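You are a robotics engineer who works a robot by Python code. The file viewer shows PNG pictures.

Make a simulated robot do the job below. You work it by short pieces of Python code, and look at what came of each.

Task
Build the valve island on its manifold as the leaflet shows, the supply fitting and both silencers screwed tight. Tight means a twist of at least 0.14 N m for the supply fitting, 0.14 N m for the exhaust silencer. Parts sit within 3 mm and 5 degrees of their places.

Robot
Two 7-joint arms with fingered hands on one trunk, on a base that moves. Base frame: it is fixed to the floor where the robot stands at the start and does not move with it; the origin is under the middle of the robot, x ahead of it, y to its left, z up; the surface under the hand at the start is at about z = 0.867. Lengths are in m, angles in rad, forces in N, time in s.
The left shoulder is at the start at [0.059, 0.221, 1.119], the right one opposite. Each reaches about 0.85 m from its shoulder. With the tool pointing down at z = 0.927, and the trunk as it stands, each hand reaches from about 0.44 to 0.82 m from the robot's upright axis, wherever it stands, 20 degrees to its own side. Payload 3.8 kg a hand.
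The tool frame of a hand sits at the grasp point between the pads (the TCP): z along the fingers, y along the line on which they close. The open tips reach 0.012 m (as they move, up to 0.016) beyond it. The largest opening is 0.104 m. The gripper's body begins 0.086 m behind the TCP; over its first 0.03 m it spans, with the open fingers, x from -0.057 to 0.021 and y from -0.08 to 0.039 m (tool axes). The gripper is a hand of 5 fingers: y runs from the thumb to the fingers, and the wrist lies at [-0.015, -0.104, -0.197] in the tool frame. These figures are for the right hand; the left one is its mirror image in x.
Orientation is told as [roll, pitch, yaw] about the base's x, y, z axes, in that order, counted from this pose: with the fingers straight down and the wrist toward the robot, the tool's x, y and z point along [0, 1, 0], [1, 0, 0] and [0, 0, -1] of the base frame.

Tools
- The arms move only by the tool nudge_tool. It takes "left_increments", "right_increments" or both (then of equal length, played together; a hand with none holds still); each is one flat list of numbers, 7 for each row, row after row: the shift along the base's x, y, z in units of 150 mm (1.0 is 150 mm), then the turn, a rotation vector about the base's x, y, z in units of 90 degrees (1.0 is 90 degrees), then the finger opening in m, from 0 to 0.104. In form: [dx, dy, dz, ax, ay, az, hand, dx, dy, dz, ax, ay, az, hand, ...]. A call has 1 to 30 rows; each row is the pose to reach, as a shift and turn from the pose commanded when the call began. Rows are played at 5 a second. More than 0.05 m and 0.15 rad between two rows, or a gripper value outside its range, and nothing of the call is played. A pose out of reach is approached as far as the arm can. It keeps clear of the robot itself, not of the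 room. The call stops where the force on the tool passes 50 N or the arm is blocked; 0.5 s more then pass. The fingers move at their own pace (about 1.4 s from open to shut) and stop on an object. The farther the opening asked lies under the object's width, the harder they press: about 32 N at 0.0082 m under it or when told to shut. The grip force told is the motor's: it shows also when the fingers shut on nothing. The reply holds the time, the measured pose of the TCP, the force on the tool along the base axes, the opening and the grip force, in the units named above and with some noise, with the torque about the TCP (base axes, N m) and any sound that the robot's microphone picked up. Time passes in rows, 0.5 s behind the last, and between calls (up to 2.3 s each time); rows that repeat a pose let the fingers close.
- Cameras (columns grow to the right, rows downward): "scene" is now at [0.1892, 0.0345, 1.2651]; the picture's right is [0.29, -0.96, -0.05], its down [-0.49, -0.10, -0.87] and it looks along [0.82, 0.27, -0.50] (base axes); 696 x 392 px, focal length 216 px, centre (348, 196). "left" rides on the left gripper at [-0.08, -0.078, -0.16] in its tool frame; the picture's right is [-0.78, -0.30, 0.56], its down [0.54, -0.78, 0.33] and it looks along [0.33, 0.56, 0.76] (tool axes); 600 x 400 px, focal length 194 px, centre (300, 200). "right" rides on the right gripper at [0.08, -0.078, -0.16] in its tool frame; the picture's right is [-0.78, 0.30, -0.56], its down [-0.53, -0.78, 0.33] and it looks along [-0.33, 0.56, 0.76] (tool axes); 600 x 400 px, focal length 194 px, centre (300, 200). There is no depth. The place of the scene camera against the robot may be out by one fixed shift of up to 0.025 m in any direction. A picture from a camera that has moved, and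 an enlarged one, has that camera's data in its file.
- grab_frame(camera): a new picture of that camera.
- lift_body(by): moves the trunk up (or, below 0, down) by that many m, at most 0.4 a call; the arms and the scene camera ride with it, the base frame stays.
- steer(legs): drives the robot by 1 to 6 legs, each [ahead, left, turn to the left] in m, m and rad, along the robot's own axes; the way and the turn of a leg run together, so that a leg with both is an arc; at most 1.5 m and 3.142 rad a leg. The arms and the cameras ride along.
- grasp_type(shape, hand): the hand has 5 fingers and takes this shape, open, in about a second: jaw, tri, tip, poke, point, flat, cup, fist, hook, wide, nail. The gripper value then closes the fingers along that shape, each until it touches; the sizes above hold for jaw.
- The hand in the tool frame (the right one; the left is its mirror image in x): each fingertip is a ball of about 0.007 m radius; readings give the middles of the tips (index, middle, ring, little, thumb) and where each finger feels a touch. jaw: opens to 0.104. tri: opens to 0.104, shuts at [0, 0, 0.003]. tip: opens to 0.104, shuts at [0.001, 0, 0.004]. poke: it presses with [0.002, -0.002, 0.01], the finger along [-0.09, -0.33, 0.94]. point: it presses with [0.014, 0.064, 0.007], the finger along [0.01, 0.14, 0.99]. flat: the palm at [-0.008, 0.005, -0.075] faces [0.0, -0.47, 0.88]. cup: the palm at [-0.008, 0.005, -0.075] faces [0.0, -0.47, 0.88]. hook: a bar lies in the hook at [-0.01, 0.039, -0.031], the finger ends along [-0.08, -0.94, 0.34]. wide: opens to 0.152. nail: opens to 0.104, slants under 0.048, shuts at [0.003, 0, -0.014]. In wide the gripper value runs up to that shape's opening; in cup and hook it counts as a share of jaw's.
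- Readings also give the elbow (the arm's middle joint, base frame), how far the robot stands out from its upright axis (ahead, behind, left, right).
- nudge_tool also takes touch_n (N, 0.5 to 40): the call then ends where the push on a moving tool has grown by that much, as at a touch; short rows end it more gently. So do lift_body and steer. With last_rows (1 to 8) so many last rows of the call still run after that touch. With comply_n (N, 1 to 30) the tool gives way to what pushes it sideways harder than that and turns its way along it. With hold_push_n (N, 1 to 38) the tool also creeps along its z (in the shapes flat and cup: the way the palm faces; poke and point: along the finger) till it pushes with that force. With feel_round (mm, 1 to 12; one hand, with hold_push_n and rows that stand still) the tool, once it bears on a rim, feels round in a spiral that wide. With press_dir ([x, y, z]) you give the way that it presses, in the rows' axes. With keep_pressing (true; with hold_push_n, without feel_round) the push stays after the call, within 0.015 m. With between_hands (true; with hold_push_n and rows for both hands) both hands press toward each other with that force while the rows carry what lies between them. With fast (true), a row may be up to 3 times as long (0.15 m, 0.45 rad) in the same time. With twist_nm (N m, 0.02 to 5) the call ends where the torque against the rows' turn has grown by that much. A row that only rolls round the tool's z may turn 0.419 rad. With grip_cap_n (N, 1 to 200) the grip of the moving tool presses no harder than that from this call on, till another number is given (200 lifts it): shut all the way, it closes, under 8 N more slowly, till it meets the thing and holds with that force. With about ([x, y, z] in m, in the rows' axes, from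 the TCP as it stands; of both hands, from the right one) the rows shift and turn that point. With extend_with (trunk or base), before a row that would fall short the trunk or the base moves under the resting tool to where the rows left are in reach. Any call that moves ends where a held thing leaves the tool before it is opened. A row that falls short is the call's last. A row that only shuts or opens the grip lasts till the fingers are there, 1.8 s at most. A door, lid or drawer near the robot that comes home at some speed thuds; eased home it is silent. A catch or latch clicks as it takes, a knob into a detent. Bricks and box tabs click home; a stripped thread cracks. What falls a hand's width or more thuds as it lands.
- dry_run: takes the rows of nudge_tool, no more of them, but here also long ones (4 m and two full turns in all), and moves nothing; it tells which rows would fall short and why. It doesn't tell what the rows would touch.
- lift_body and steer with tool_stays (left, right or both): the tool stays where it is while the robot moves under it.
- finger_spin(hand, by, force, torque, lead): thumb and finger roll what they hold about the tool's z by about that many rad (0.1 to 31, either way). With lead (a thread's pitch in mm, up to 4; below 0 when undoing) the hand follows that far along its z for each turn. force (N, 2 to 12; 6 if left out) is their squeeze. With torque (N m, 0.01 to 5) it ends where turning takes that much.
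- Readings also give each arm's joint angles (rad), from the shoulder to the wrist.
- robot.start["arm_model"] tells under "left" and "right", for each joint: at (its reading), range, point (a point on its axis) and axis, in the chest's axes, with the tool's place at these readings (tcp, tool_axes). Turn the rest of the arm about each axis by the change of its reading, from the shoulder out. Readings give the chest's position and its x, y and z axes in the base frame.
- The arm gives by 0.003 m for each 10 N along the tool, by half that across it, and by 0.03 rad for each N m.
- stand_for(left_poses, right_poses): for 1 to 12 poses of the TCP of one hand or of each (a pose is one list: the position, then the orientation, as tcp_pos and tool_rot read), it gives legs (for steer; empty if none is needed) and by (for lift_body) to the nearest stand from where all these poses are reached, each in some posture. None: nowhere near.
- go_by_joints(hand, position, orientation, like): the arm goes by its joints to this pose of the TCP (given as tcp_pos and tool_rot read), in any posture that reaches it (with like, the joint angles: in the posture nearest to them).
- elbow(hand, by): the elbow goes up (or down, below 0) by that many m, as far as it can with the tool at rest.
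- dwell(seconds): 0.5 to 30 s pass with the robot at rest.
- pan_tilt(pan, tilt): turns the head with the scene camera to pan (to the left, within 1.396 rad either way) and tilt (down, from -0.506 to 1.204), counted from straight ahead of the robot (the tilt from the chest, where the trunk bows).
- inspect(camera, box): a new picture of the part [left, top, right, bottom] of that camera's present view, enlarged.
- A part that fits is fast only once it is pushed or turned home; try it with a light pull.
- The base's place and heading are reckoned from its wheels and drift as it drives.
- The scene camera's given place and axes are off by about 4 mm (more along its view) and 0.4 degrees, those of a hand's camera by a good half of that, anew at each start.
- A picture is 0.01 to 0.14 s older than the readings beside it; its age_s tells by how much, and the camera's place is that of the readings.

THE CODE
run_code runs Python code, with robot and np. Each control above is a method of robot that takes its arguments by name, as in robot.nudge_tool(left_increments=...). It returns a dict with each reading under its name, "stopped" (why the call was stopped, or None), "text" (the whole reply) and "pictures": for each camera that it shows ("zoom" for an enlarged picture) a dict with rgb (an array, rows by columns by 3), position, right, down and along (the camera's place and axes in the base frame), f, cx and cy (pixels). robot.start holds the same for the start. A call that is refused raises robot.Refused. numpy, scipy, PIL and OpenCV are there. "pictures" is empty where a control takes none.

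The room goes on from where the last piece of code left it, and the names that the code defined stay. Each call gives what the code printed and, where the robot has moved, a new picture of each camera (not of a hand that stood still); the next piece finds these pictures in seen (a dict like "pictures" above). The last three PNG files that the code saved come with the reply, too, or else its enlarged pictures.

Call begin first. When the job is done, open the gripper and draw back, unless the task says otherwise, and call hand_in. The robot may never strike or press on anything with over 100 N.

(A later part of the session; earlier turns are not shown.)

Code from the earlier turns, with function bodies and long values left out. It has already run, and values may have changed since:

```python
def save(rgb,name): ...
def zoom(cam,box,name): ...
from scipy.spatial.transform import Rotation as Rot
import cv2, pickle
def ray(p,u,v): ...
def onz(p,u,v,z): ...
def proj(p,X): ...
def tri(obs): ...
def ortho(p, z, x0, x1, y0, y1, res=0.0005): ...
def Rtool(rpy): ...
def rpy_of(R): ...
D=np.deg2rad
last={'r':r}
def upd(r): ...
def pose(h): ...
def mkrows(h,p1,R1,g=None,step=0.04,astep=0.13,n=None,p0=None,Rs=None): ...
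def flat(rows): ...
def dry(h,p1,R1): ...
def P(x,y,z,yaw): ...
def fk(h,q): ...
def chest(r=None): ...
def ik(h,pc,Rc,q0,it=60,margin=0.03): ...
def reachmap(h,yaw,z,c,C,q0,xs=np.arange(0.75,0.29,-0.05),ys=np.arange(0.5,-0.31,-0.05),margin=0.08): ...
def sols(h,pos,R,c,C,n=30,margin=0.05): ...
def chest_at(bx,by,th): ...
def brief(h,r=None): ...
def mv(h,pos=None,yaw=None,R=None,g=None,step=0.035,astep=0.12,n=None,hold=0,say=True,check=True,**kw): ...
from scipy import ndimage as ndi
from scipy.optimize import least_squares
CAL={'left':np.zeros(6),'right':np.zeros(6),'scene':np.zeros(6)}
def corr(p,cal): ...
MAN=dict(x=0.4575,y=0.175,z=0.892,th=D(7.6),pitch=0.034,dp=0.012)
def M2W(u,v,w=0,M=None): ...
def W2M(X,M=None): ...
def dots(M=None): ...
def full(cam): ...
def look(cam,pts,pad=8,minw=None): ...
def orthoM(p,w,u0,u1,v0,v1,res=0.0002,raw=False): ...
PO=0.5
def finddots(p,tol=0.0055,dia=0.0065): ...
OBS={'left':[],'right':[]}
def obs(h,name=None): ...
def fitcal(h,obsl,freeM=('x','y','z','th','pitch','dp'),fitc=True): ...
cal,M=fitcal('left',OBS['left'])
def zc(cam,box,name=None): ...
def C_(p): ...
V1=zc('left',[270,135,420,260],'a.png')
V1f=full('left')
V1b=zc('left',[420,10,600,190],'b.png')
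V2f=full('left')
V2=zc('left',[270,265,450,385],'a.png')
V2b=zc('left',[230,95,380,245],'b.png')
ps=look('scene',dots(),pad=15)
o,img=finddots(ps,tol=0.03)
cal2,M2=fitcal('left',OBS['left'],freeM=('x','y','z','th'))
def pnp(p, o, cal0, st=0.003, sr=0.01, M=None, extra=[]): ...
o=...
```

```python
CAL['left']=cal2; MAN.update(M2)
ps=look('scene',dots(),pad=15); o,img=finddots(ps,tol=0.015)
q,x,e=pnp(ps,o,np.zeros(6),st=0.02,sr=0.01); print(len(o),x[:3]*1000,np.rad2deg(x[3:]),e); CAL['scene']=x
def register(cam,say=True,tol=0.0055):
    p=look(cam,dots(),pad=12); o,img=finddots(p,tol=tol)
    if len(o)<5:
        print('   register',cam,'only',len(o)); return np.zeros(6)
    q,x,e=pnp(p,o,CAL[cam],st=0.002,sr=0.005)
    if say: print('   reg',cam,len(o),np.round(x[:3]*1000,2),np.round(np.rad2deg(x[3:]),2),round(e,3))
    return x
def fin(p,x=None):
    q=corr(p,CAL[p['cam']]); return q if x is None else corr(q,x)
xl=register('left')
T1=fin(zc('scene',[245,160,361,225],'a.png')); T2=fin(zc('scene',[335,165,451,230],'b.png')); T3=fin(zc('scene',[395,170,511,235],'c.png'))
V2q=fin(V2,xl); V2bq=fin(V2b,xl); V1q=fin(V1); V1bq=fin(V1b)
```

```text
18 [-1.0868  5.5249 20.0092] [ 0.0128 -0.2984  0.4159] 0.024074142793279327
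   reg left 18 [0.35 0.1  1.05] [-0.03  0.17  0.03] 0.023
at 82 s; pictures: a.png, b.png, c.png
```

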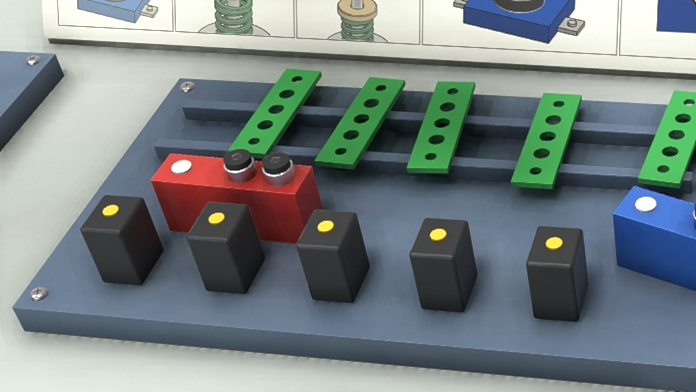

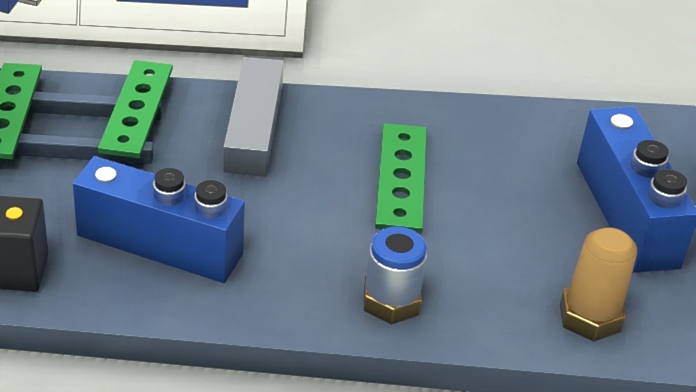

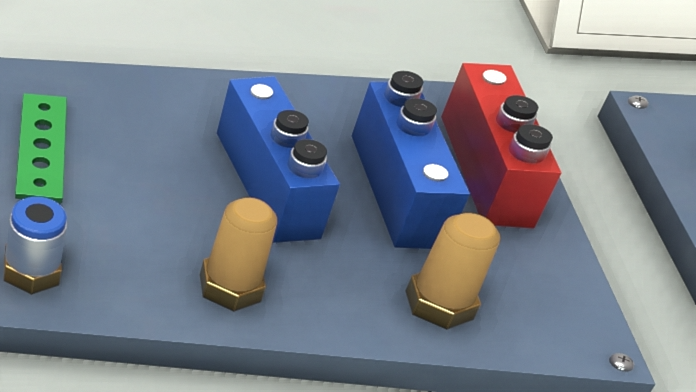

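```python
def T(name,*obs):
    X,e=tri([(p,u+PO,v+PO) for p,u,v in obs]); print('%-14s'%name,X,'M',np.round(W2M(X)*1000,1),'err',np.round(e*1000,1)); return X
T('g1 mid',(T1,277,110),(V2q,154,226))
T('g1 near',(T1,254,141),(V2q,204,212))
T('g1 far',(T1,298,79),(V2q,109,240))
T('g2 mid',(T1,362,119),(V2q,129,115),(V1q,177,228))
T('red dot',(T1,181,166),(V2q,291,218),(V1q,118,348))
T('red port',(T1,237,158),(V2q,253,135),(V1q,149,327))
T('coil1',(T1,110,210),(V2q,398,245))
T('coil2',(T1,216,218),(V2q,329,97))
T('coil5',(T1,554,243),(V2bq,358,291),(V1q,399,262))
T('screw',(T1,39,293),(V2q,533,325))
T('blue dot',(T2,106,174),(V2bq,306,277),(V1q,431,184))
T('flat g',(T2,402,173),(V2bq,238,208),(V1bq,257,286))
T('fitting top',(T2,399,242),(V2bq,290,141),(V1bq,335,342))
T('blank near R top',(T2,266,150),(V1q,513,71))
T('blank near R bot',(T2,264,173),(V1q,516,85))
T('leaflet br',(T2,303,51),(V1bq,130,255))
Sf=full('scene'); Sf['cam']='scene'; Sfq=fin(Sf)
T('leaflet tr',(Sfq,394,56),(fin(V2f,xl),69,216))
T('valve R dot',(T3,262,91),(V1bq,392,167))
T('red R dot',(T3,494,77),(V1bq,554,36))
```

```text
g1 mid         [0.6778 0.4181 0.883 ] M [250.1 213.   -8.7] err [0.1 0.1]
g1 near        [0.6532 0.4162 0.8839] M [225.3 214.3  -7.8] err [0.1 0.1]
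g1 far         [0.7017 0.42   0.8834] M [273.9 211.9  -8.3] err [0.2 0.2]
g2 mid         [0.6791 0.3759 0.8843] M [246.  171.1  -7.4] err [0.7 0.4 1. ]
red dot        [0.6102 0.4212 0.9031] M [183.4 224.7  11.4] err [0.5 0.3 0.7]
red port       [0.6129 0.3941 0.9096] M [182.6 197.4  17.9] err [0.1 0.3 0.4]
coil1          [0.577  0.4324 0.9045] M [151.8 240.   12.8] err [0. 0.]
coil2          [0.5827 0.3879 0.9042] M [151.9 195.1  12.6] err [0. 0.]
coil5          [0.5999 0.2541 0.9041] M [152.1  60.2  12.4] err [0.3 0.2 0.4]
screw          [0.5531 0.4614 0.8745] M [131.8 271.7 -17.2] err [0.2 0.2]
blue dot       [0.6314 0.2275 0.9023] M [180.   29.8  10.7] err [0.3 0.2 0.5]
flat g         [0.6887 0.1193 0.8764] M [223.2 -84.7 -15.3] err [0.5 0.5 0.4]
fitting top    [0.617  0.115  0.9036] M [151.5 -79.9  12. ] err [0.4 1.  0.6]
blank near R top [0.6785 0.1732 0.8865] M [219.9 -30.   -5.2] err [0.5 0.5]
blank near R bot [0.677  0.1735 0.8751] M [218.5 -29.4 -16.6] err [0.3 0.3]
leaflet br     [0.7797 0.175  0.865 ] M [320.5 -40.9 -26.7] err [0.4 0.4]
leaflet tr     [0.9337 0.192  1.1248] M [475.4 -43.4 233.2] err [0.2 0.2]
valve R dot    [0.7085 0.0398 0.9015] M [ 232.8 -166.1    9.8] err [0.1 0.1]
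red R dot      [ 0.737  -0.0453  0.9014] M [ 250.4 -254.     9.7] err [0.2 0.2]
at 84 s; pictures: none, as the robot has not moved
```

```python
def orthoQ(q,w,u0,u1,v0,v1,res=0.0002): return orthoM(q,w,u0,u1,v0,v1,res,raw=True)
def greenmask(img):
    f=img.astype(float); return (f[...,1]>1.35*f[...,0])&(f[...,1]>1.3*f[...,2])&(f[...,1]>50)
def gaskets(q,w,u0,u1,v0,v1,res=0.0002,say=True):
    img,us,vs=orthoQ(q,w,u0,u1,v0,v1,res); m=greenmask(img); lab,n=ndi.label(m); out=[]
    for i in range(1,n+1):
        mm=lab==i
        if mm.sum()*res*res<4e-4: continue
        fl=ndi.binary_fill_holes(mm); hl,nh=ndi.label(fl&~mm); hs=[]
        for j in range(1,nh+1):
            a=(hl==j).sum()*res*res
            if a>4e-6:
                ci,cj=ndi.center_of_mass(hl==j); hs.append((us[0]-ci*res,vs[0]-cj*res,2*np.sqrt(a/np.pi)))
        hs=np.array(sorted(hs)); pts=np.argwhere(fl)[:,::-1].astype(np.float32); (cx,cy),(a,b),ang=cv2.minAreaRect(pts)
        if say:
            print('gasket rect centre',np.round([(us[0]-cy*res)*1000,(vs[0]-cx*res)*1000],1),'size',round(a*res*1000,1),round(b*res*1000,1))
            if len(hs): print('  holes',np.round(hs*1000,1).tolist(),'ang',round(np.rad2deg(np.arctan2(hs[-1,1]-hs[0,1],hs[-1,0]-hs[0,0])),2))
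        out.append(hs)
    return out,img
o,img=gaskets(T1,-0.0083,0.20,0.29,0.06,0.25); save(img,'a.png')
o,img=gaskets(T2,-0.0083,0.20,0.29,0.0,0.07)
o,img=gaskets(T2,-0.0153,0.18,0.27,-0.12,-0.05)
o,img=gaskets(V2q,-0.0083,0.20,0.29,0.15,0.25); save(img,'b.png')
o,img=gaskets(V1q,-0.0083,0.20,0.29,0.0,0.25); save(img,'c.png')
```

```text
gasket rect centre [248.8 213. ] size 20.9 67.0
  holes [[225.9, 215.4, 2.9], [237.8, 214.7, 5.0], [249.9, 214.3, 4.9], [262.0, 213.5, 5.3], [274.4, 212.9, 3.5]] ang -3.05
gasket rect centre [245.4 133.1] size 67.5 19.6
  holes [[223.1, 132.4, 3.2], [235.0, 133.0, 5.6], [246.9, 133.9, 5.5], [259.1, 134.8, 5.6], [271.2, 136.0, 2.9]] ang 4.22
gasket rect centre [245.3 170.9] size 20.4 66.8
  holes [[222.9, 173.1, 4.0], [234.7, 172.5, 5.7], [246.8, 171.5, 6.0], [258.6, 171.1, 5.4], [270.9, 170.1, 3.7]] ang -3.62
gasket rect centre [240.3  83.9] size 67.4 19.4
  holes [[217.6, 84.7, 3.0], [229.4, 84.7, 4.6], [241.5, 84.6, 4.9], [253.2, 84.6, 4.3]] ang -0.21
gasket rect centre [247.1  28.1] size 19.5 67.3
  holes [[235.5, 29.4, 4.0], [247.7, 28.4, 4.0], [259.3, 27.0, 3.7], [271.1, 25.5, 2.5]] ang -6.2
gasket rect centre [221.3 -84.5] size 18.2 66.2
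  holes [[209.3, -83.9, 4.7], [221.3, -84.5, 4.4], [233.2, -85.1, 4.3]] ang -2.81
gasket rect centre [249.3 213.2] size 18.7 65.4
  holes [[225.8, 214.3, 4.3], [237.7, 213.8, 6.2], [249.7, 213.3, 6.2], [261.6, 212.8, 6.1], [273.9, 212.1, 4.4]] ang -2.61
gasket rect centre [245.9 170.8] size 18.9 65.3
  holes [[222.4, 172.3, 4.5], [234.3, 171.6, 6.3], [246.4, 170.8, 6.4], [258.5, 170.0, 6.4], [270.5, 169.3, 4.4]] ang -3.62
gasket rect centre [248.5  28.3] size 19.2 66.0
  holes [[224.9, 30.6, 3.5], [236.9, 29.5, 5.3], [249.0, 28.3, 5.3], [260.9, 27.2, 5.0], [272.9, 25.9, 2.9]] ang -5.57
gasket rect centre [247.2 134.2] size 66.1 19.7
  holes [[223.8, 132.7, 3.9], [235.7, 133.5, 5.8], [247.9, 134.3, 5.7], [259.8, 135.2, 5.4], [271.9, 136.2, 3.2]] ang 4.11
gasket rect centre [247.  172.4] size 20.2 65.9
  holes [[223.4, 173.9, 3.5], [235.4, 173.1, 5.5], [247.4, 172.4, 5.4], [259.4, 171.6, 5.1], [271.7, 171.0, 3.1]] ang -3.45
gasket rect centre [242.   84.5] size 66.0 19.4
  holes [[218.5, 84.5, 3.9], [230.5, 84.6, 5.6], [242.6, 84.6, 5.6], [254.5, 84.6, 5.8], [266.6, 84.6, 3.3]] ang 0.12
at 84 s; pictures: a.png, b.png, c.png
```

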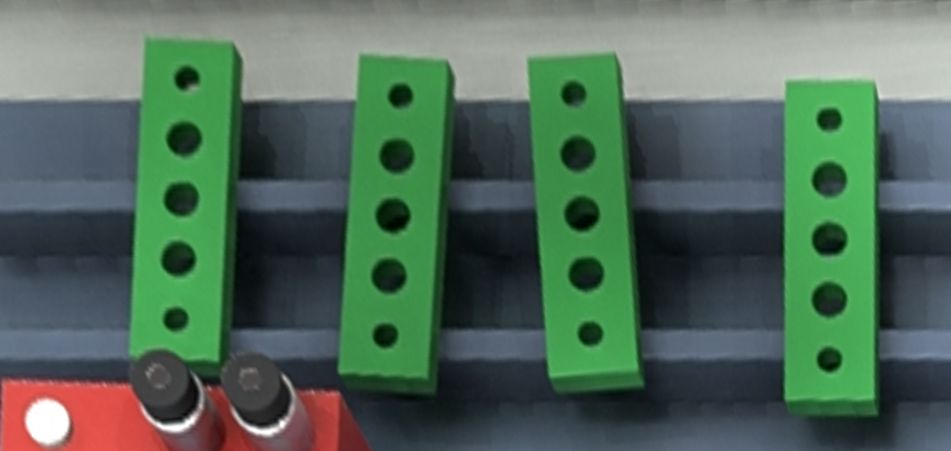

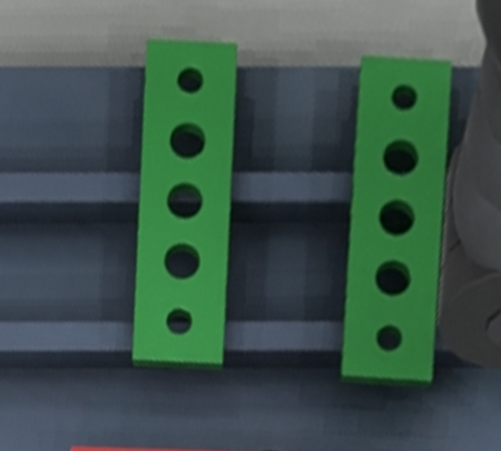

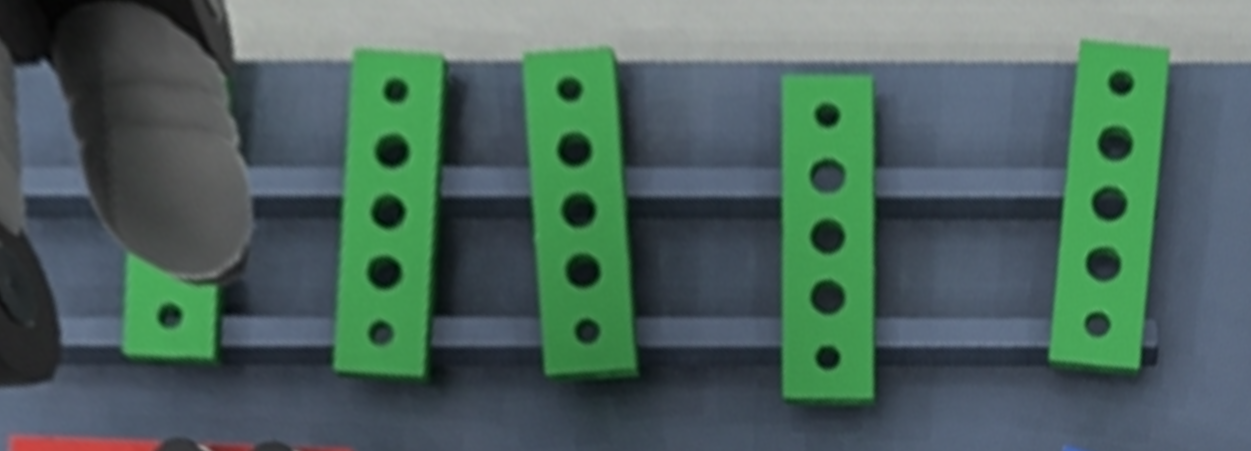

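```python
r=upd(robot.grasp_type(shape='tip',hand='left'))
mv('left',(0.50,0.22,0.96),yaw=-82.8,g=0.018,hold=3)
print(last['r']['left_fingertips'])
upd(robot.dwell(seconds=0.8))
xl=register('left')
pz=look('scene',[M2W(0,0.04,0.0),M2W(0.04,0.09,0.1),M2W(0.04,0.0,0.1),M2W(-0.03,0,0)],pad=8); save(pz['rgb'],'a.png')
A1=fin(look('scene',[M2W(-0.03,0.09,0),M2W(0.055,0.0,0)],pad=5)); save(A1['rgb'],'b.png')
A2=fin(look('left',[M2W(-0.03,0.09,0),M2W(0.055,0.09,0),M2W(0.055,0.0,0),M2W(-0.03,0,0)],pad=5),xl); save(A2['rgb'],'c.png')
```

```text
left t=89 pos [0.4996 0.2192 0.9577] rot(deg) [  0.1  -0.2 -82.9] F [0.16, -0.19, -0.01] gap 0.0187 grip 0.0 q [-0.58  2.05  0.76  2.09  2.34 -0.87 -0.86] | left joints allow a turn about the tool's z of: [2.094, -2.967] | left joints allow a turn about the tool's z of: [2.094, -2.967]
[[-0.0009, 0.0144, 0.0034], [0.009, -0.0034, -0.0468], [0.0248, -0.0072, -0.0551], [0.0363, -0.0084, -0.0625], [-0.0003, -0.0152, 0.0026]]
   reg left 18 [-0.95 -0.3   0.32] [-0.15  0.16  0.  ] 0.022
at 91 s; pictures: scene, left, a.png, b.png, c.png
```

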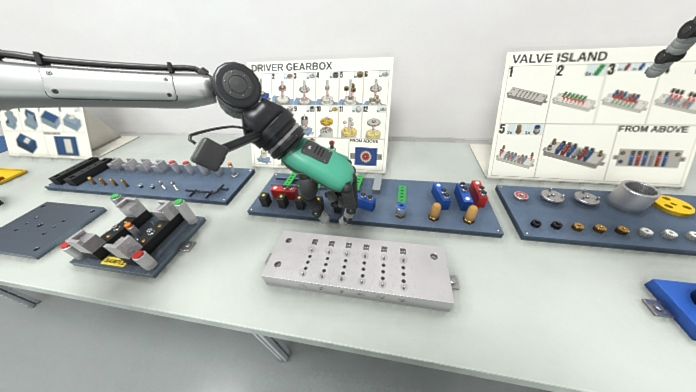

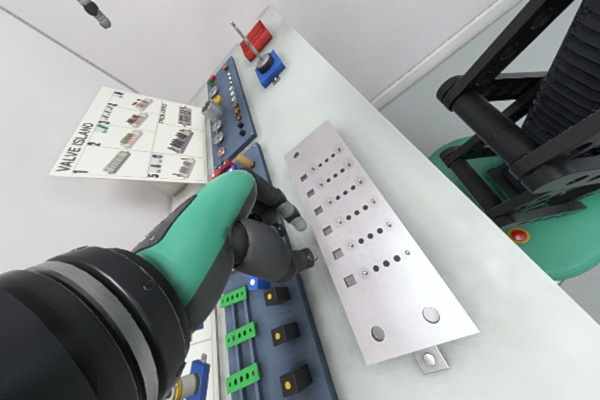

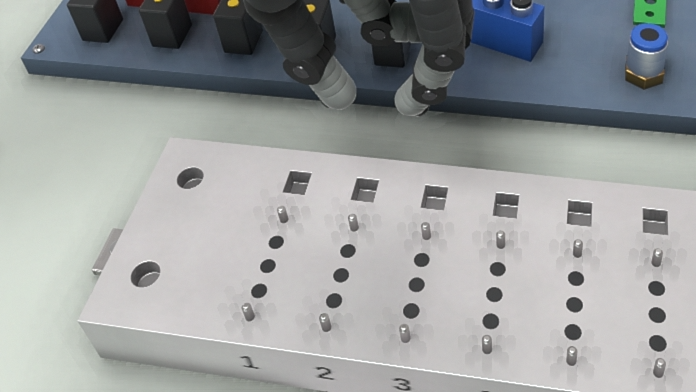

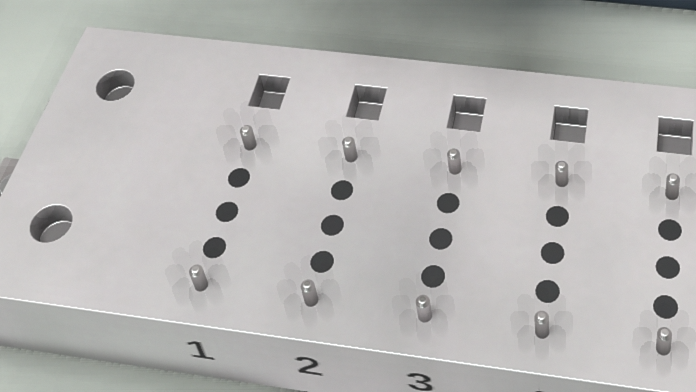

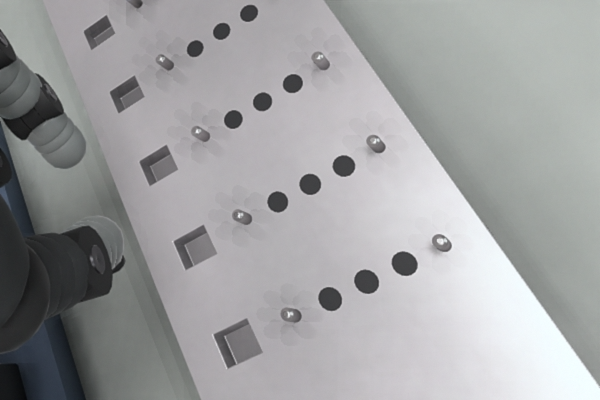

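```python
def grid(img,us,vs,step=0.01,sc=1):
    im=cv2.resize(img,None,fx=sc,fy=sc,interpolation=cv2.INTER_CUBIC) if sc!=1 else img.copy(); res=us[0]-us[1]
    for u in np.arange(np.ceil(us[-1]/step),np.floor(us[0]/step)+1)*step:
        y=int(round(((us[0]-u)/res+0.5)*sc-0.5)); ov=im.copy(); cv2.line(ov,(0,y),(im.shape[1],y),(255,255,0),1); im=cv2.addWeighted(ov,0.35,im,0.65,0); cv2.putText(im,'%d'%round(u*1000),(2,y-2),0,0.4,(255,0,0),1)
    for v in np.arange(np.ceil(vs[-1]/step),np.floor(vs[0]/step)+1)*step:
        x=int(round(((vs[0]-v)/res+0.5)*sc-0.5)); ov=im.copy(); cv2.line(ov,(x,0),(x,im.shape[0]),(255,255,0),1); im=cv2.addWeighted(ov,0.35,im,0.65,0); cv2.putText(im,'%d'%round(v*1000),(x+2,10),0,0.4,(255,0,0),1)
    return im
save(grid(*orthoQ(A1,0,-0.04,0.06,0.0,0.16,0.00015)),'a.png')
save(grid(*orthoQ(A2,0,-0.04,0.06,0.0,0.13,0.00015)),'b.png')
print(W2M(A1['position']),W2M(A2['position']))
save(look('scene',[M2W(0.04,0.04,0.06)],pad=8)['rgb'],'c.png')
```

```text
[-0.1919 -0.0436  0.3343] [-0.0348  0.1182  0.2271]
at 93 s; pictures: a.png, b.png, c.png
```

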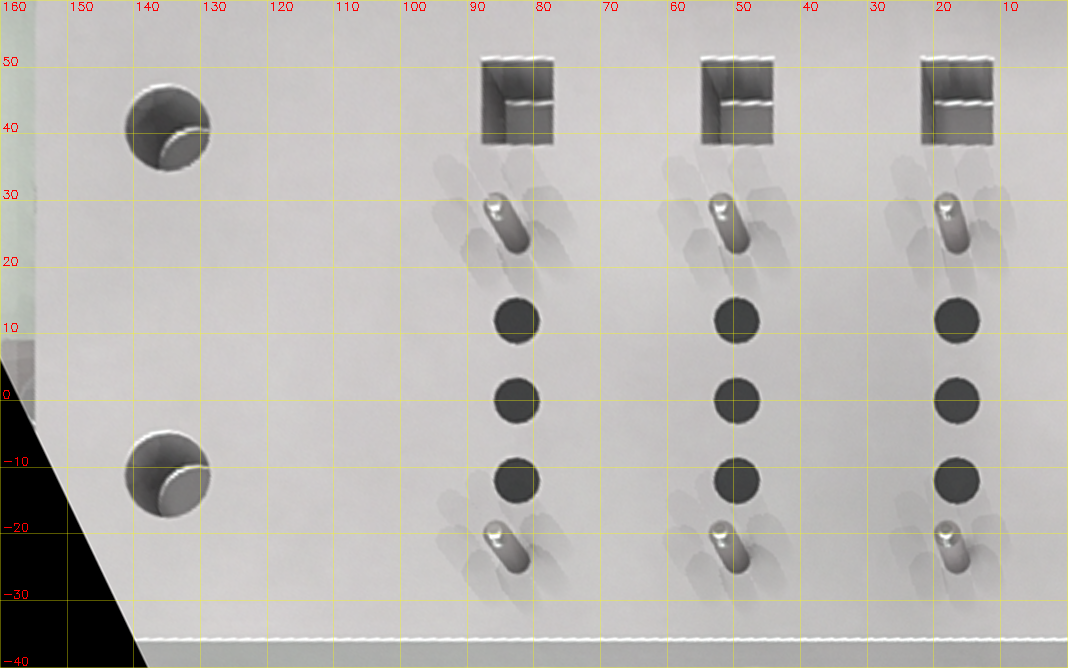

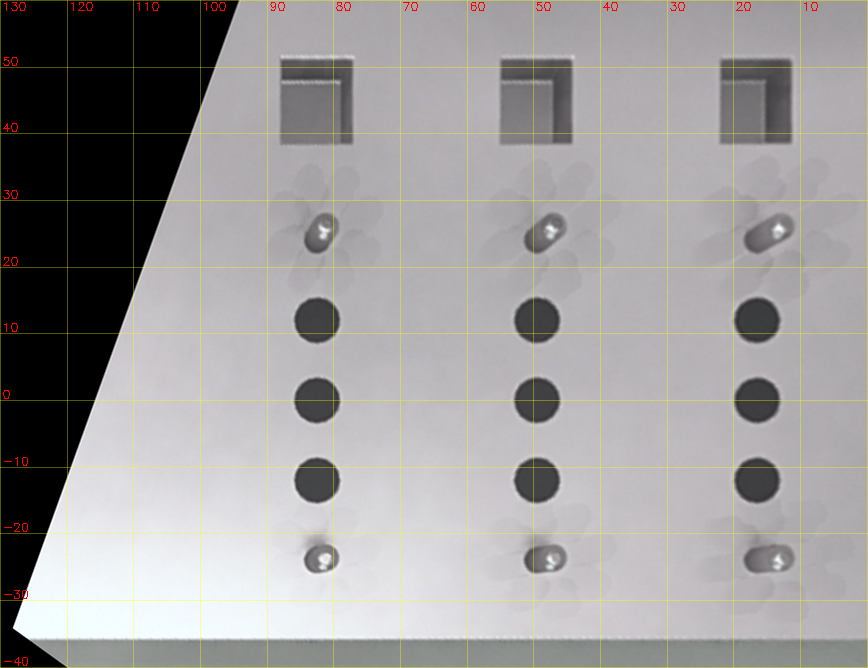

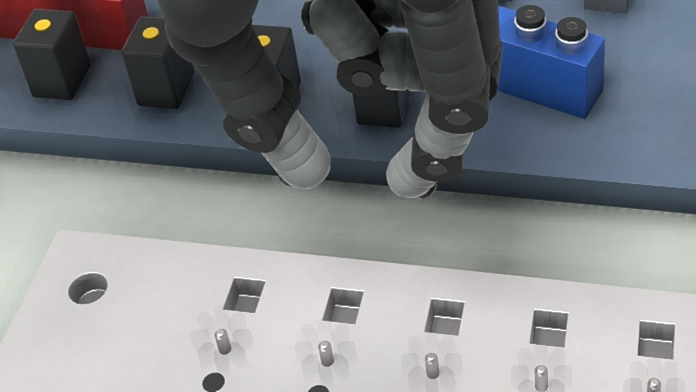

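```python
def camR(q): return np.array([q['right'],q['down'],q['along']]).T
def truepose(h,x,p=None):
    p=p or full(h); q0=corr(p,CAL[h]); q1=corr(q0,x); dR=camR(q1)@camR(q0).T
    pc,Rc=pose(h); return q1['position']+dR@(pc-q0['position']),dR@Rc
def draw(q,circles=[],polys=[],img=None):
    im=(np.asarray(q['rgb']) if img is None else img).copy()
    for X,rad in circles:
        uv=proj(q,X)-PO; dep=(np.array(X)-q['position'])@q['along']
        cv2.circle(im,tuple(int(round(a*16)) for a in uv),int(16*rad*q['f']/dep),(255,0,0),1,cv2.LINE_AA,4)
    for pl in polys:
        uv=proj(q,np.array(pl))-PO; cv2.polylines(im,[np.round(uv*16).astype(np.int32)],True,(255,0,255),1,cv2.LINE_AA,4)
    return im
def tips(h,tp=None):
    pc,Rc=tp or pose(h); f=np.array(last['r'][h+'_fingertips']); return pc+Rc@f[0],pc+Rc@f[4]
upd(robot.dwell(seconds=0.5))
xs=register('scene'); xl=register('left'); tp=truepose('left',xl); print((tp[0]-pose('left')[0])*1000)
ti=tips('left',tp)
a=fin(look('scene',ti,pad=8),xs); b=fin(look('left',ti,pad=8),xl)
save(draw(a,[(t,0.007) for t in ti]),'a.png'); save(draw(b,[(t,0.007) for t in ti]),'b.png')
```

```text
reg scene 18 [ 0.    0.26 -0.06] [ 0.04  0.   -0.01] 0.021
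   reg left 18 [-0.85 -0.37  0.29] [-0.16  0.13  0.02] 0.019
[ 0.4877 -0.0282  0.0494]
at 97 s; pictures: scene, a.png, b.png
```

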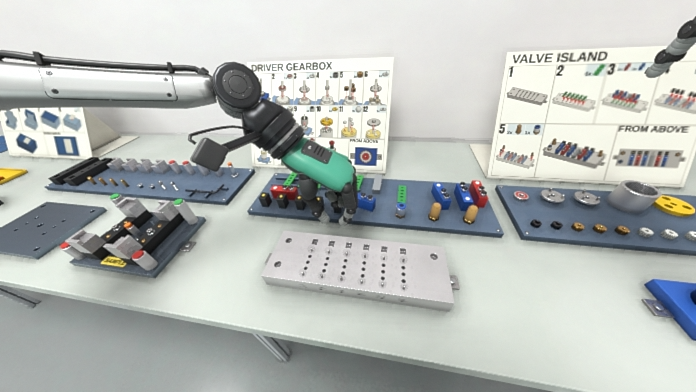

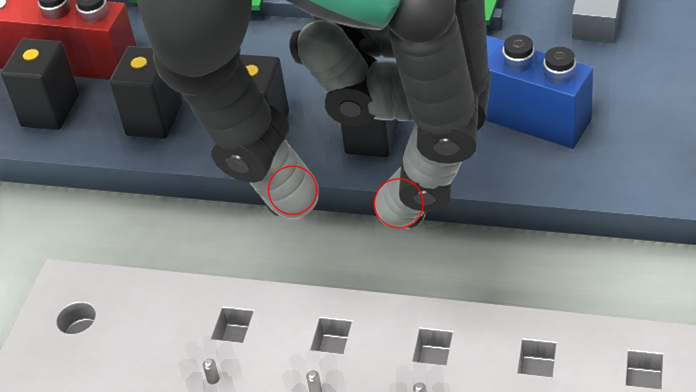

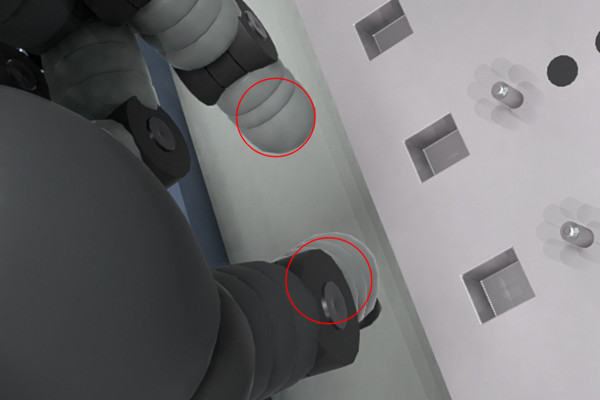

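```python
def Ryaw(a): return Rtool([0,0,MAN['th']+D(a)])   # yaw in the manifold's frame
def mm(u,v,w): return M2W(u/1000,v/1000,w/1000)
def toM(X): return np.round(W2M(np.array(X))*1000,2)
def settle(h,pos,R,tol=0.0004,it=3,**kw):
    for i in range(it):
        pc,Rc=pose(h)
        if np.linalg.norm(pc-pos)<tol and Rot.from_matrix(R@Rc.T).magnitude()<0.004: break
        mv(h,pos,R=R,hold=1,say=False,**kw)
    print('   settle',i,'err mm',np.round((pose(h)[0]-pos)*1000,2),np.round(np.rad2deg(Rot.from_matrix(pose(h)[1]@R.T).as_rotvec()),2))
Rg=Ryaw(-90-5.6)
mv('left',mm(140,30,80),R=Rg,g=0.028)
mv('left',mm(242,28.9,60),R=Rg)
mv('left',mm(242,28.9,20),R=Rg,step=0.015)
settle('left',mm(242,28.9,20),Rg)
def status(h):
    x=register(h,say=False); tp=truepose(h,x); ti=tips(h,tp)
    print('   true-read',np.round((tp[0]-pose(h)[0])*1000,2),'tcp M',toM(tp[0]),'index',toM(ti[0]),'thumb',toM(ti[1]),'rpy',np.round(np.rad2deg(rpy_of(tp[1])-[0,0,MAN['th']]),2))
    return x,tp
xl,tp=status('left')
b=fin(look('left',[mm(210,10,-8),mm(285,50,-8),mm(242,29,20)]),xl); save(b['rgb'],'a.png')
xs=register('scene'); a=fin(look('scene',[mm(242,29,0)]),xs); save(a['rgb'],'b.png')
o,img=gaskets(b,-0.0083,0.20,0.29,0.0,0.06);o,img=gaskets(a,-0.0083,0.20,0.29,0.0,0.06)
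```

```text
left t=100 pos [0.5907 0.2211 0.9741] rot(deg) [ -0.2   0.2 -88.3] F [0.7, 0.3, -0.1] gap 0.0294 grip 0.1 q [-0.8   2.3   0.92  1.64  2.54 -1.04 -1.13] | left joints allow a turn about the tool's z of: [0.873, -1.047] | left joints allow a turn about the tool's z of: [0.873, -1.047]
left t=101 pos [0.6915 0.2359 0.9504] rot(deg) [ -0.1  -0.2 -88.4] F [-0.8, -0.2, 0.5] gap 0.0294 grip 0.1 q [-1.07  2.56  1.05  1.05  2.61 -1.22 -1.34] | left joints allow a turn about the tool's z of: [0.0, -1.047] | left joints allow a turn about the tool's z of: [0.0, -1.047]
left t=102 pos [0.6935 0.2342 0.9128] rot(deg) [ -0.2   0.4 -88.3] F [-0.5, 0.2, 1.0] gap 0.0294 grip 0.0 q [-1.14  2.57  1.04  1.05  2.6  -1.17 -1.38] | left joints allow a turn about the tool's z of: [0.0, -0.873] | left joints allow a turn about the tool's z of: [0.0, -0.873]
   settle 2 err mm [-0.04 -1.77 -0.28] [-0.12  0.05  0.13]
   true-read [-0.38 -0.9  -1.84] tcp M [241.24  26.31  17.88] index [237.2    6.11  13.84] thumb [243.94  48.56  14.92] rpy [ -0.25   0.12 -95.41]
   reg scene 18 [-0.13  0.2  -0.09] [ 0.03  0.02 -0.01] 0.033
gasket rect centre [247.8  28. ] size 19.2 65.1
  holes [[223.7, 30.3, 4.1], [235.6, 29.2, 5.7], [247.6, 28.0, 5.7]] ang -5.56
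gasket rect centre [247.4  28.1] size 19.4 67.8
  holes [[235.7, 29.6, 4.1], [248.0, 28.5, 4.1], [260.0, 27.3, 4.3], [272.8, 25.8, 4.0]] ang -5.86
at 105 s; pictures: scene, left, a.png, b.png
```

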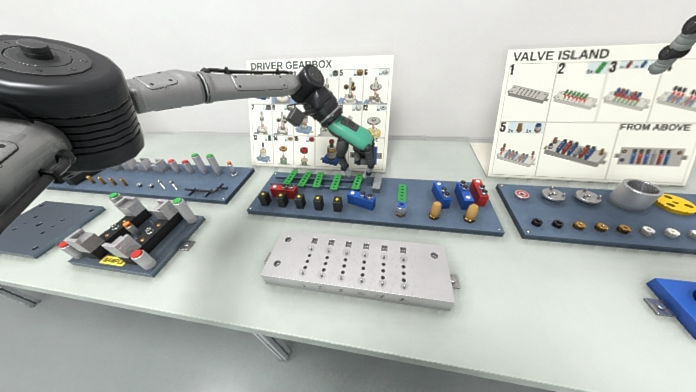

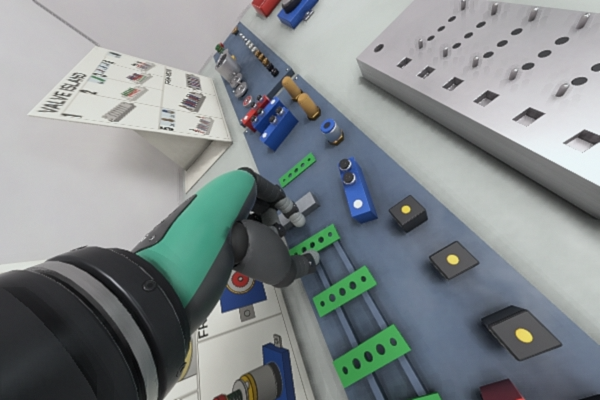

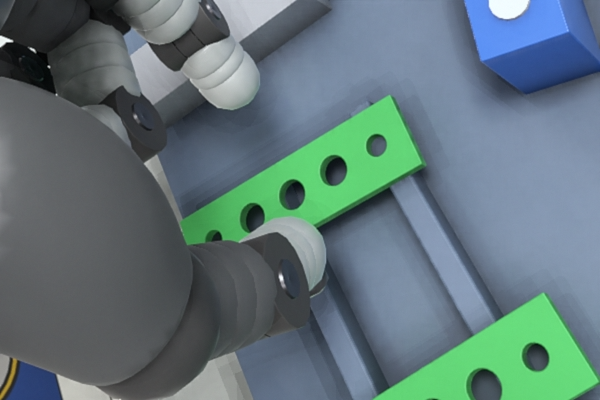

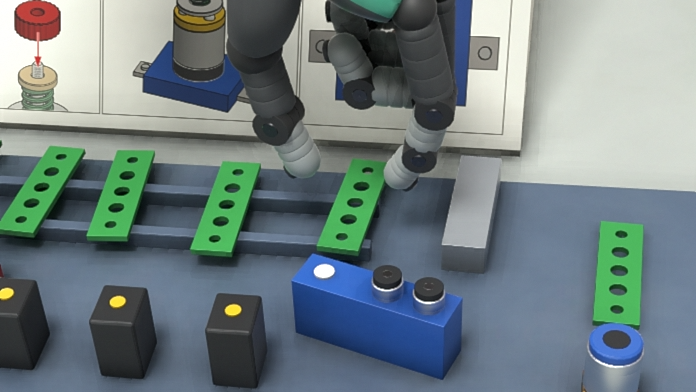

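```python
mv('left',mm(230,35,90),R=Rg)
mv('left',(0.47,0.38,1.12),yaw=-83)
c,C=chest(); q=np.array(last['r']['left_joint angles']); print(last['r']['left_elbow'])
for s in sorted(sols('left',pose('left')[0],pose('left')[1],c,C,n=40),key=lambda q:(q[5]>0,q[2])):
    if s[5]<0: print(np.round(s,2),np.round(c+C@fk('left',s)[2][3],2))
```

```text
left t=108 pos [0.6824 0.2398 0.9832] rot(deg) [  0.1  -0.2 -88.2] F [0.5, 0.0, 0.5] gap 0.0294 grip 0.1 q [-1.01  2.52  1.07  1.11  2.59 -1.25 -1.3 ] | left joints allow a turn about the tool's z of: [0.175, -1.047] | left joints allow a turn about the tool's z of: [0.175, -1.047]
left t=111 pos [0.471  0.3835 1.1182] rot(deg) [ -0.3   0.2 -83.5] F [-0.4, -0.9, -0.5] gap 0.0294 grip 0.0 q [-0.36  1.74  1.03  1.78  2.39 -1.65 -0.92] | left joints allow a turn about the tool's z of: [1.396, -3.84] | left joints allow a turn about the tool's z of: [1.396, -3.84]
[0.1889, 0.5737, 1.1735]
[ 0.29  2.17  0.05  1.78  2.81 -1.42 -1.29] [0.15 0.53 1.29]
[-0.47  1.73  1.15  1.78  2.38 -1.66 -0.91] [0.19 0.57 1.17]
[-0.51  1.73  1.19  1.78  2.37 -1.66 -0.91] [0.19 0.57 1.17]
[-0.84  1.72  1.55  1.78  2.33 -1.7  -0.87] [0.2  0.57 1.15]
[-1.1   1.72  1.84  1.78  2.3  -1.72 -0.85] [0.21 0.57 1.14]
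[ 2.79 -0.35  2.13  1.78 -2.12 -1.9  -2.47] [0.3  0.21 1.35]
[ 2.91 -0.27  2.26  1.78 -2.22 -1.8  -2.4 ] [0.27 0.23 1.37]
at 111 s; pictures: scene, left
```

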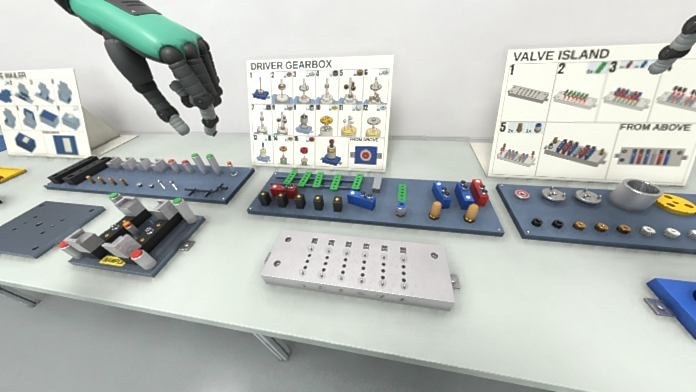

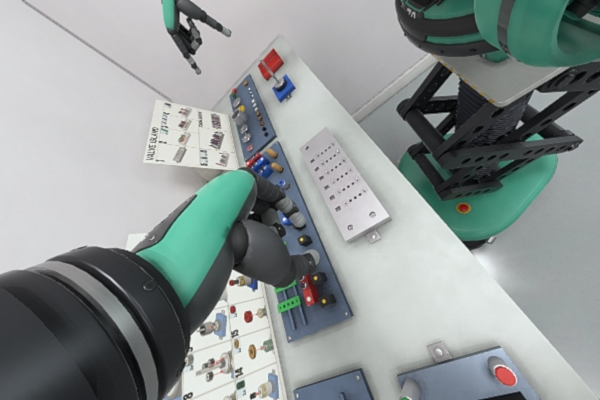

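```python
tgt=np.array((0.52,0.30,1.08)); Rt=Rtool([0,0,D(-83)])
q1,ok=ik('left',C.T@(tgt-c),C.T@Rt,[2.3,1.1,-1.9,1.8,2.4,-1.4,-0.9]); print(q1,ok)
for t in np.linspace(0,1,7):
    p_,R_,pts,_=fk('left',q+(q1-q)*t); print(np.round(c+C@p_,3),np.round(c+C@pts[3],2))
r=upd(robot.go_by_joints(hand='left',position=list(tgt),orientation=[0,0,float(D(-83))],like=[float(a) for a in q1])); brief('left')
```

```text
[ 2.4018  1.2285 -1.8697  1.8143  2.3411 -1.3959 -0.8409] True
[0.471 0.384 1.117] [0.19 0.57 1.17]
[0.469 0.407 1.106] [0.17 0.58 1.15]
[0.476 0.405 1.091] [0.17 0.58 1.13]
[0.49  0.377 1.08 ] [0.19 0.58 1.11]
[0.503 0.338 1.076] [0.21 0.57 1.11]
[0.513 0.305 1.077] [0.24 0.57 1.14]
[0.52 0.3  1.08] [0.24 0.56 1.19]
left t=119 pos [0.5212 0.2995 1.0801] rot(deg) [  0.1   0.1 -83.1] F [-0.1, 0.3, -0.1] gap 0.0294 grip 0.1 q [-0.84  1.9   1.38  1.82  2.31 -1.41 -0.82]
at 119 s; pictures: scene, left
```

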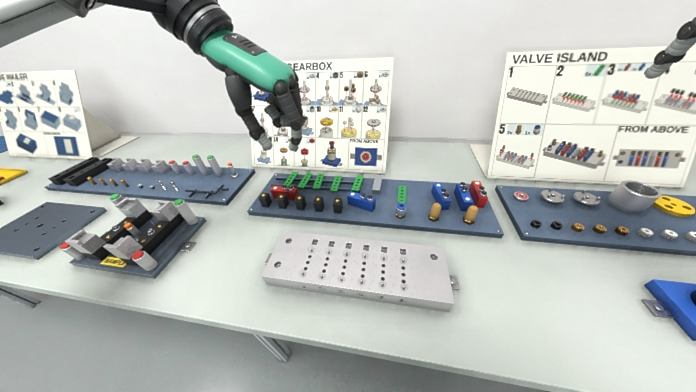

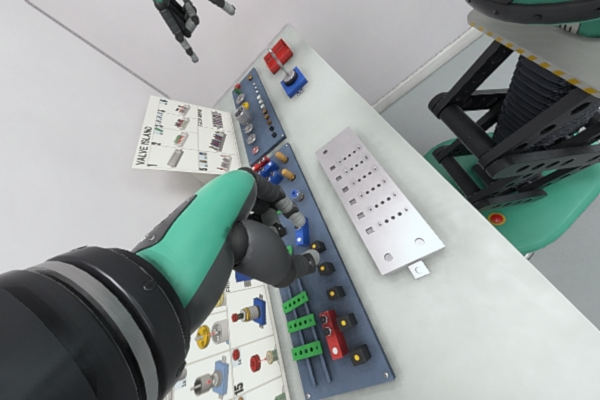

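```python
c,C=chest(); q=np.array(last['r']['left_joint angles'])
tgt=np.array((0.64,0.24,1.06))
q1,ok=ik('left',C.T@(tgt-c),C.T@Rt,[2.0,0.7,-1.7,1.3,2.3,-1.4,-1.1]); print(q1,ok)
for t in np.linspace(0,1,7):
    p_,R_,pts,_=fk('left',q+(q1-q)*t); print(np.round(c+C@p_,3),np.round(c+C@pts[3],2))
try:
    r=upd(robot.go_by_joints(hand='left',position=list(tgt),orientation=[0,0,float(D(-83))],like=[float(a) for a in q1])); brief('left')
except robot.Refused as e: print(e)
```

```text
[ 2.0912  0.8072 -1.6929  1.3346  2.2868 -1.3559 -0.9303] True
[0.519 0.301 1.08 ] [0.25 0.56 1.18]
[0.526 0.401 1.082] [0.19 0.58 1.17]
[0.529 0.449 1.056] [0.17 0.58 1.12]
[0.554 0.424 1.024] [0.19 0.58 1.07]
[0.591 0.345 1.016] [0.26 0.55 1.06]
[0.617 0.265 1.03 ] [0.32 0.52 1.1 ]
[0.64 0.24 1.06] [0.35 0.48 1.19]
left t=126 pos [0.6408 0.2394 1.0605] rot(deg) [  0.1  -0.1 -83. ] F [0.1, 1.1, 0.7] gap 0.0294 grip 0.1 q [-0.62  2.45  0.85  1.34  2.73 -1.23 -1.13]
at 126 s; pictures: scene, left
```

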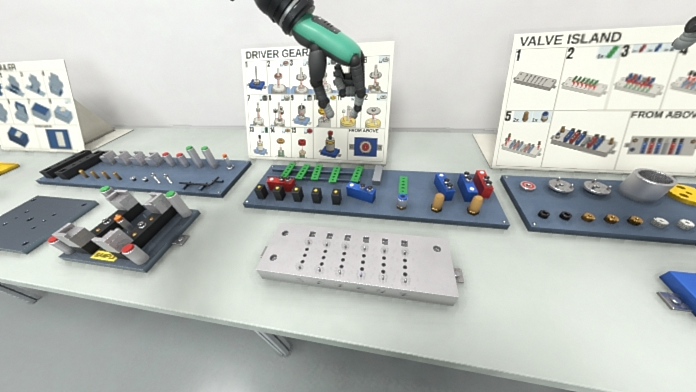

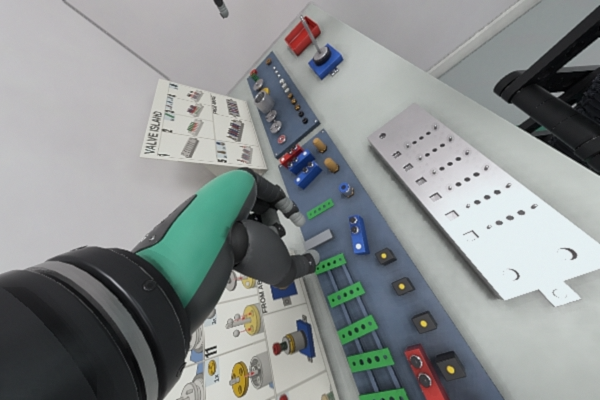

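```python
print(last['r']['chest position'],last['r']['trunk travel left (down, up)'])
mv('left',(0.43,0.40,1.08),yaw=-70)
print(last['r']['left_elbow'],last['r']['chest position'])
r=upd(robot.elbow(hand='left',by=-0.12)); brief('left'); print(r['left_elbow'],r['chest position'])
```

```text
[0.1086, 0.0694, 1.1092] [-0.2, 0.256]
left t=130 pos [0.4277 0.4001 1.0813] rot(deg) [  0.1  -0.1 -69.8] F [0.1, -0.2, -0.2] gap 0.0294 grip 0.0 q [-0.08  1.42  0.92  2.03  2.19 -1.71 -0.62] | left joints allow a turn about the tool's z of: [2.094, -1.92] | left joints allow a turn about the tool's z of: [2.094, -1.92]
[0.1544, 0.5826, 1.0781] [0.1071, 0.07, 1.1094]
left t=132 pos [0.4282 0.4002 1.0815] rot(deg) [ -0.2   0.2 -69.9] F [0.3, -0.8, 0.2] gap 0.0294 grip 0.1 q [ 0.7   1.1   0.37  2.02  1.99 -2.01 -0.44] | left hand out of reach, approached as far as the arm can: row 1 | left hand out of reach, approached as far as the arm can: row 1
[0.228, 0.5543, 1.0074] [0.1077, 0.0685, 1.1095]
at 132 s; pictures: scene, left
```

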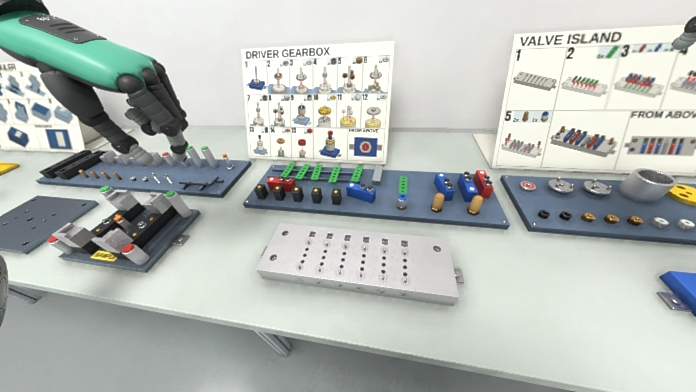

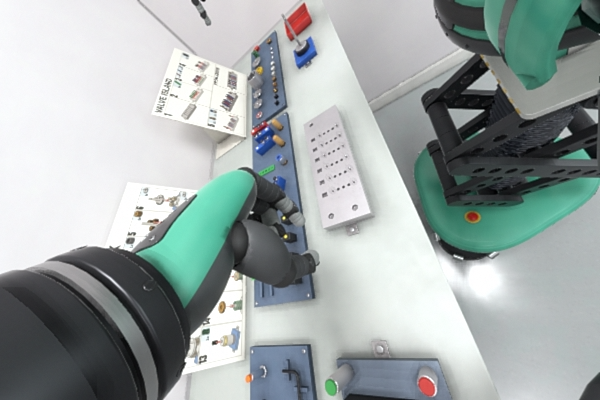

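```python
mv('left',(0.58,0.27,1.0),yaw=-83); print(last['r']['left_elbow'],last['r']['chest position'])
mv('left',mm(242,28.9,60),R=Rg); print(last['r']['left_elbow'],last['r']['chest position'])
```

```text
left t=136 pos [0.5801 0.2698 0.9997] rot(deg) [  0.    0.2 -83.1] F [0.7, -0.5, -0.4] gap 0.0294 grip 0.0 q [ 1.21  0.81 -0.51  1.7   1.7  -1.74 -0.69] | left joints allow a turn about the tool's z of: [2.094, -3.84] | left joints allow a turn about the tool's z of: [2.094, -3.84]
[0.3358, 0.4887, 1.0095] [0.108, 0.0682, 1.1094]
left t=137 pos [0.6926 0.2329 0.9498] rot(deg) [ -0.1  -0.3 -88.3] F [0.3, 0.2, -0.3] gap 0.0294 grip 0.0 q [ 1.41  0.48 -0.68  1.08  1.52 -1.72 -1.06] | left joints allow a turn about the tool's z of: [0.524, -3.665] | left joints allow a turn about the tool's z of: [0.524, -3.665]
[0.4054, 0.4085, 1.0304] [0.1081, 0.0683, 1.1094]
at 137 s; pictures: scene, left
```

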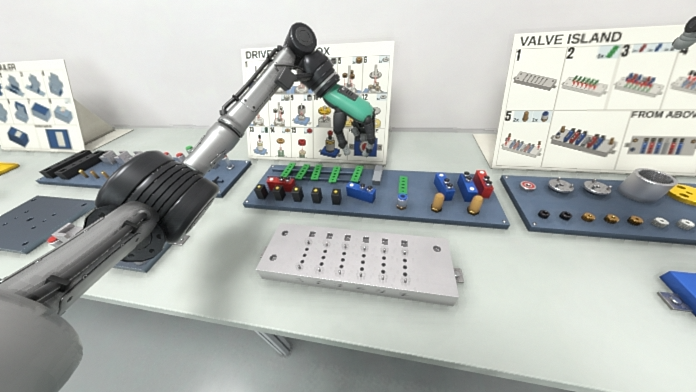

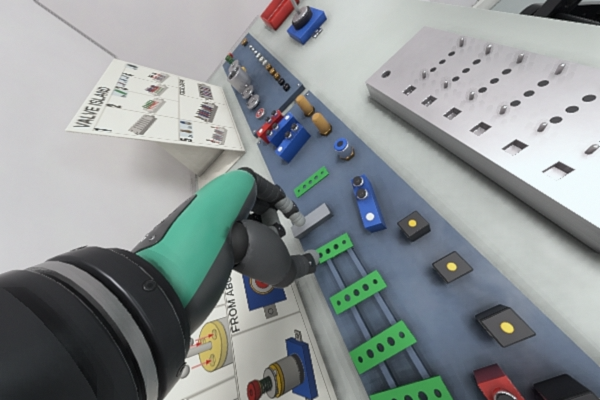

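```python
r=upd(robot.elbow(hand='left',by=0.12)); brief('left'); print(r['left_elbow'],r['chest position'])
mv('left',mm(242,28.9,20),R=Rg,step=0.015)
for i in range(3):
    mv('left',mm(242,28.9,20),R=Rg,hold=1,say=False); print(toM(pose('left')[0]))
xl,tp=status('left')
xs=register('scene')
```

```text
left t=141 pos [0.6936 0.2323 0.9514] rot(deg) [  0.1  -0.4 -88.2] F [-0.1, -0.2, -0.2] gap 0.0294 grip 0.1 q [ 1.98  0.64 -1.83  1.08  2.39 -1.29 -1.23]
[0.3898, 0.4424, 1.1522] [0.1072, 0.0702, 1.1105]
left t=142 pos [0.6929 0.2339 0.9097] rot(deg) [ -0.1   0.1 -88.8] F [-1.1, 0.5, 0.0] gap 0.0294 grip 0.1 q [ 1.91  0.64 -1.82  1.08  2.36 -1.25 -1.27] | left joints allow a turn about the tool's z of: [0.524, -3.84] | left joints allow a turn about the tool's z of: [0.524, -3.84]
[242.93  30.22  19.82]
[242.54  31.89  20.72]
[242.79  27.52  19.52]
   true-read [-0.87 -0.45 -0.93] tcp M [241.87  27.18  18.59] index [237.81   6.95  14.71] thumb [244.62  49.4   15.46] rpy [ -0.05  -0.33 -95.52]
   reg scene 18 [ 0.08  0.1  -0.01] [ 0.05 -0.   -0.  ] 0.021
at 145 s; pictures: scene, left, 217_zoom.png, 220_zoom.png
```

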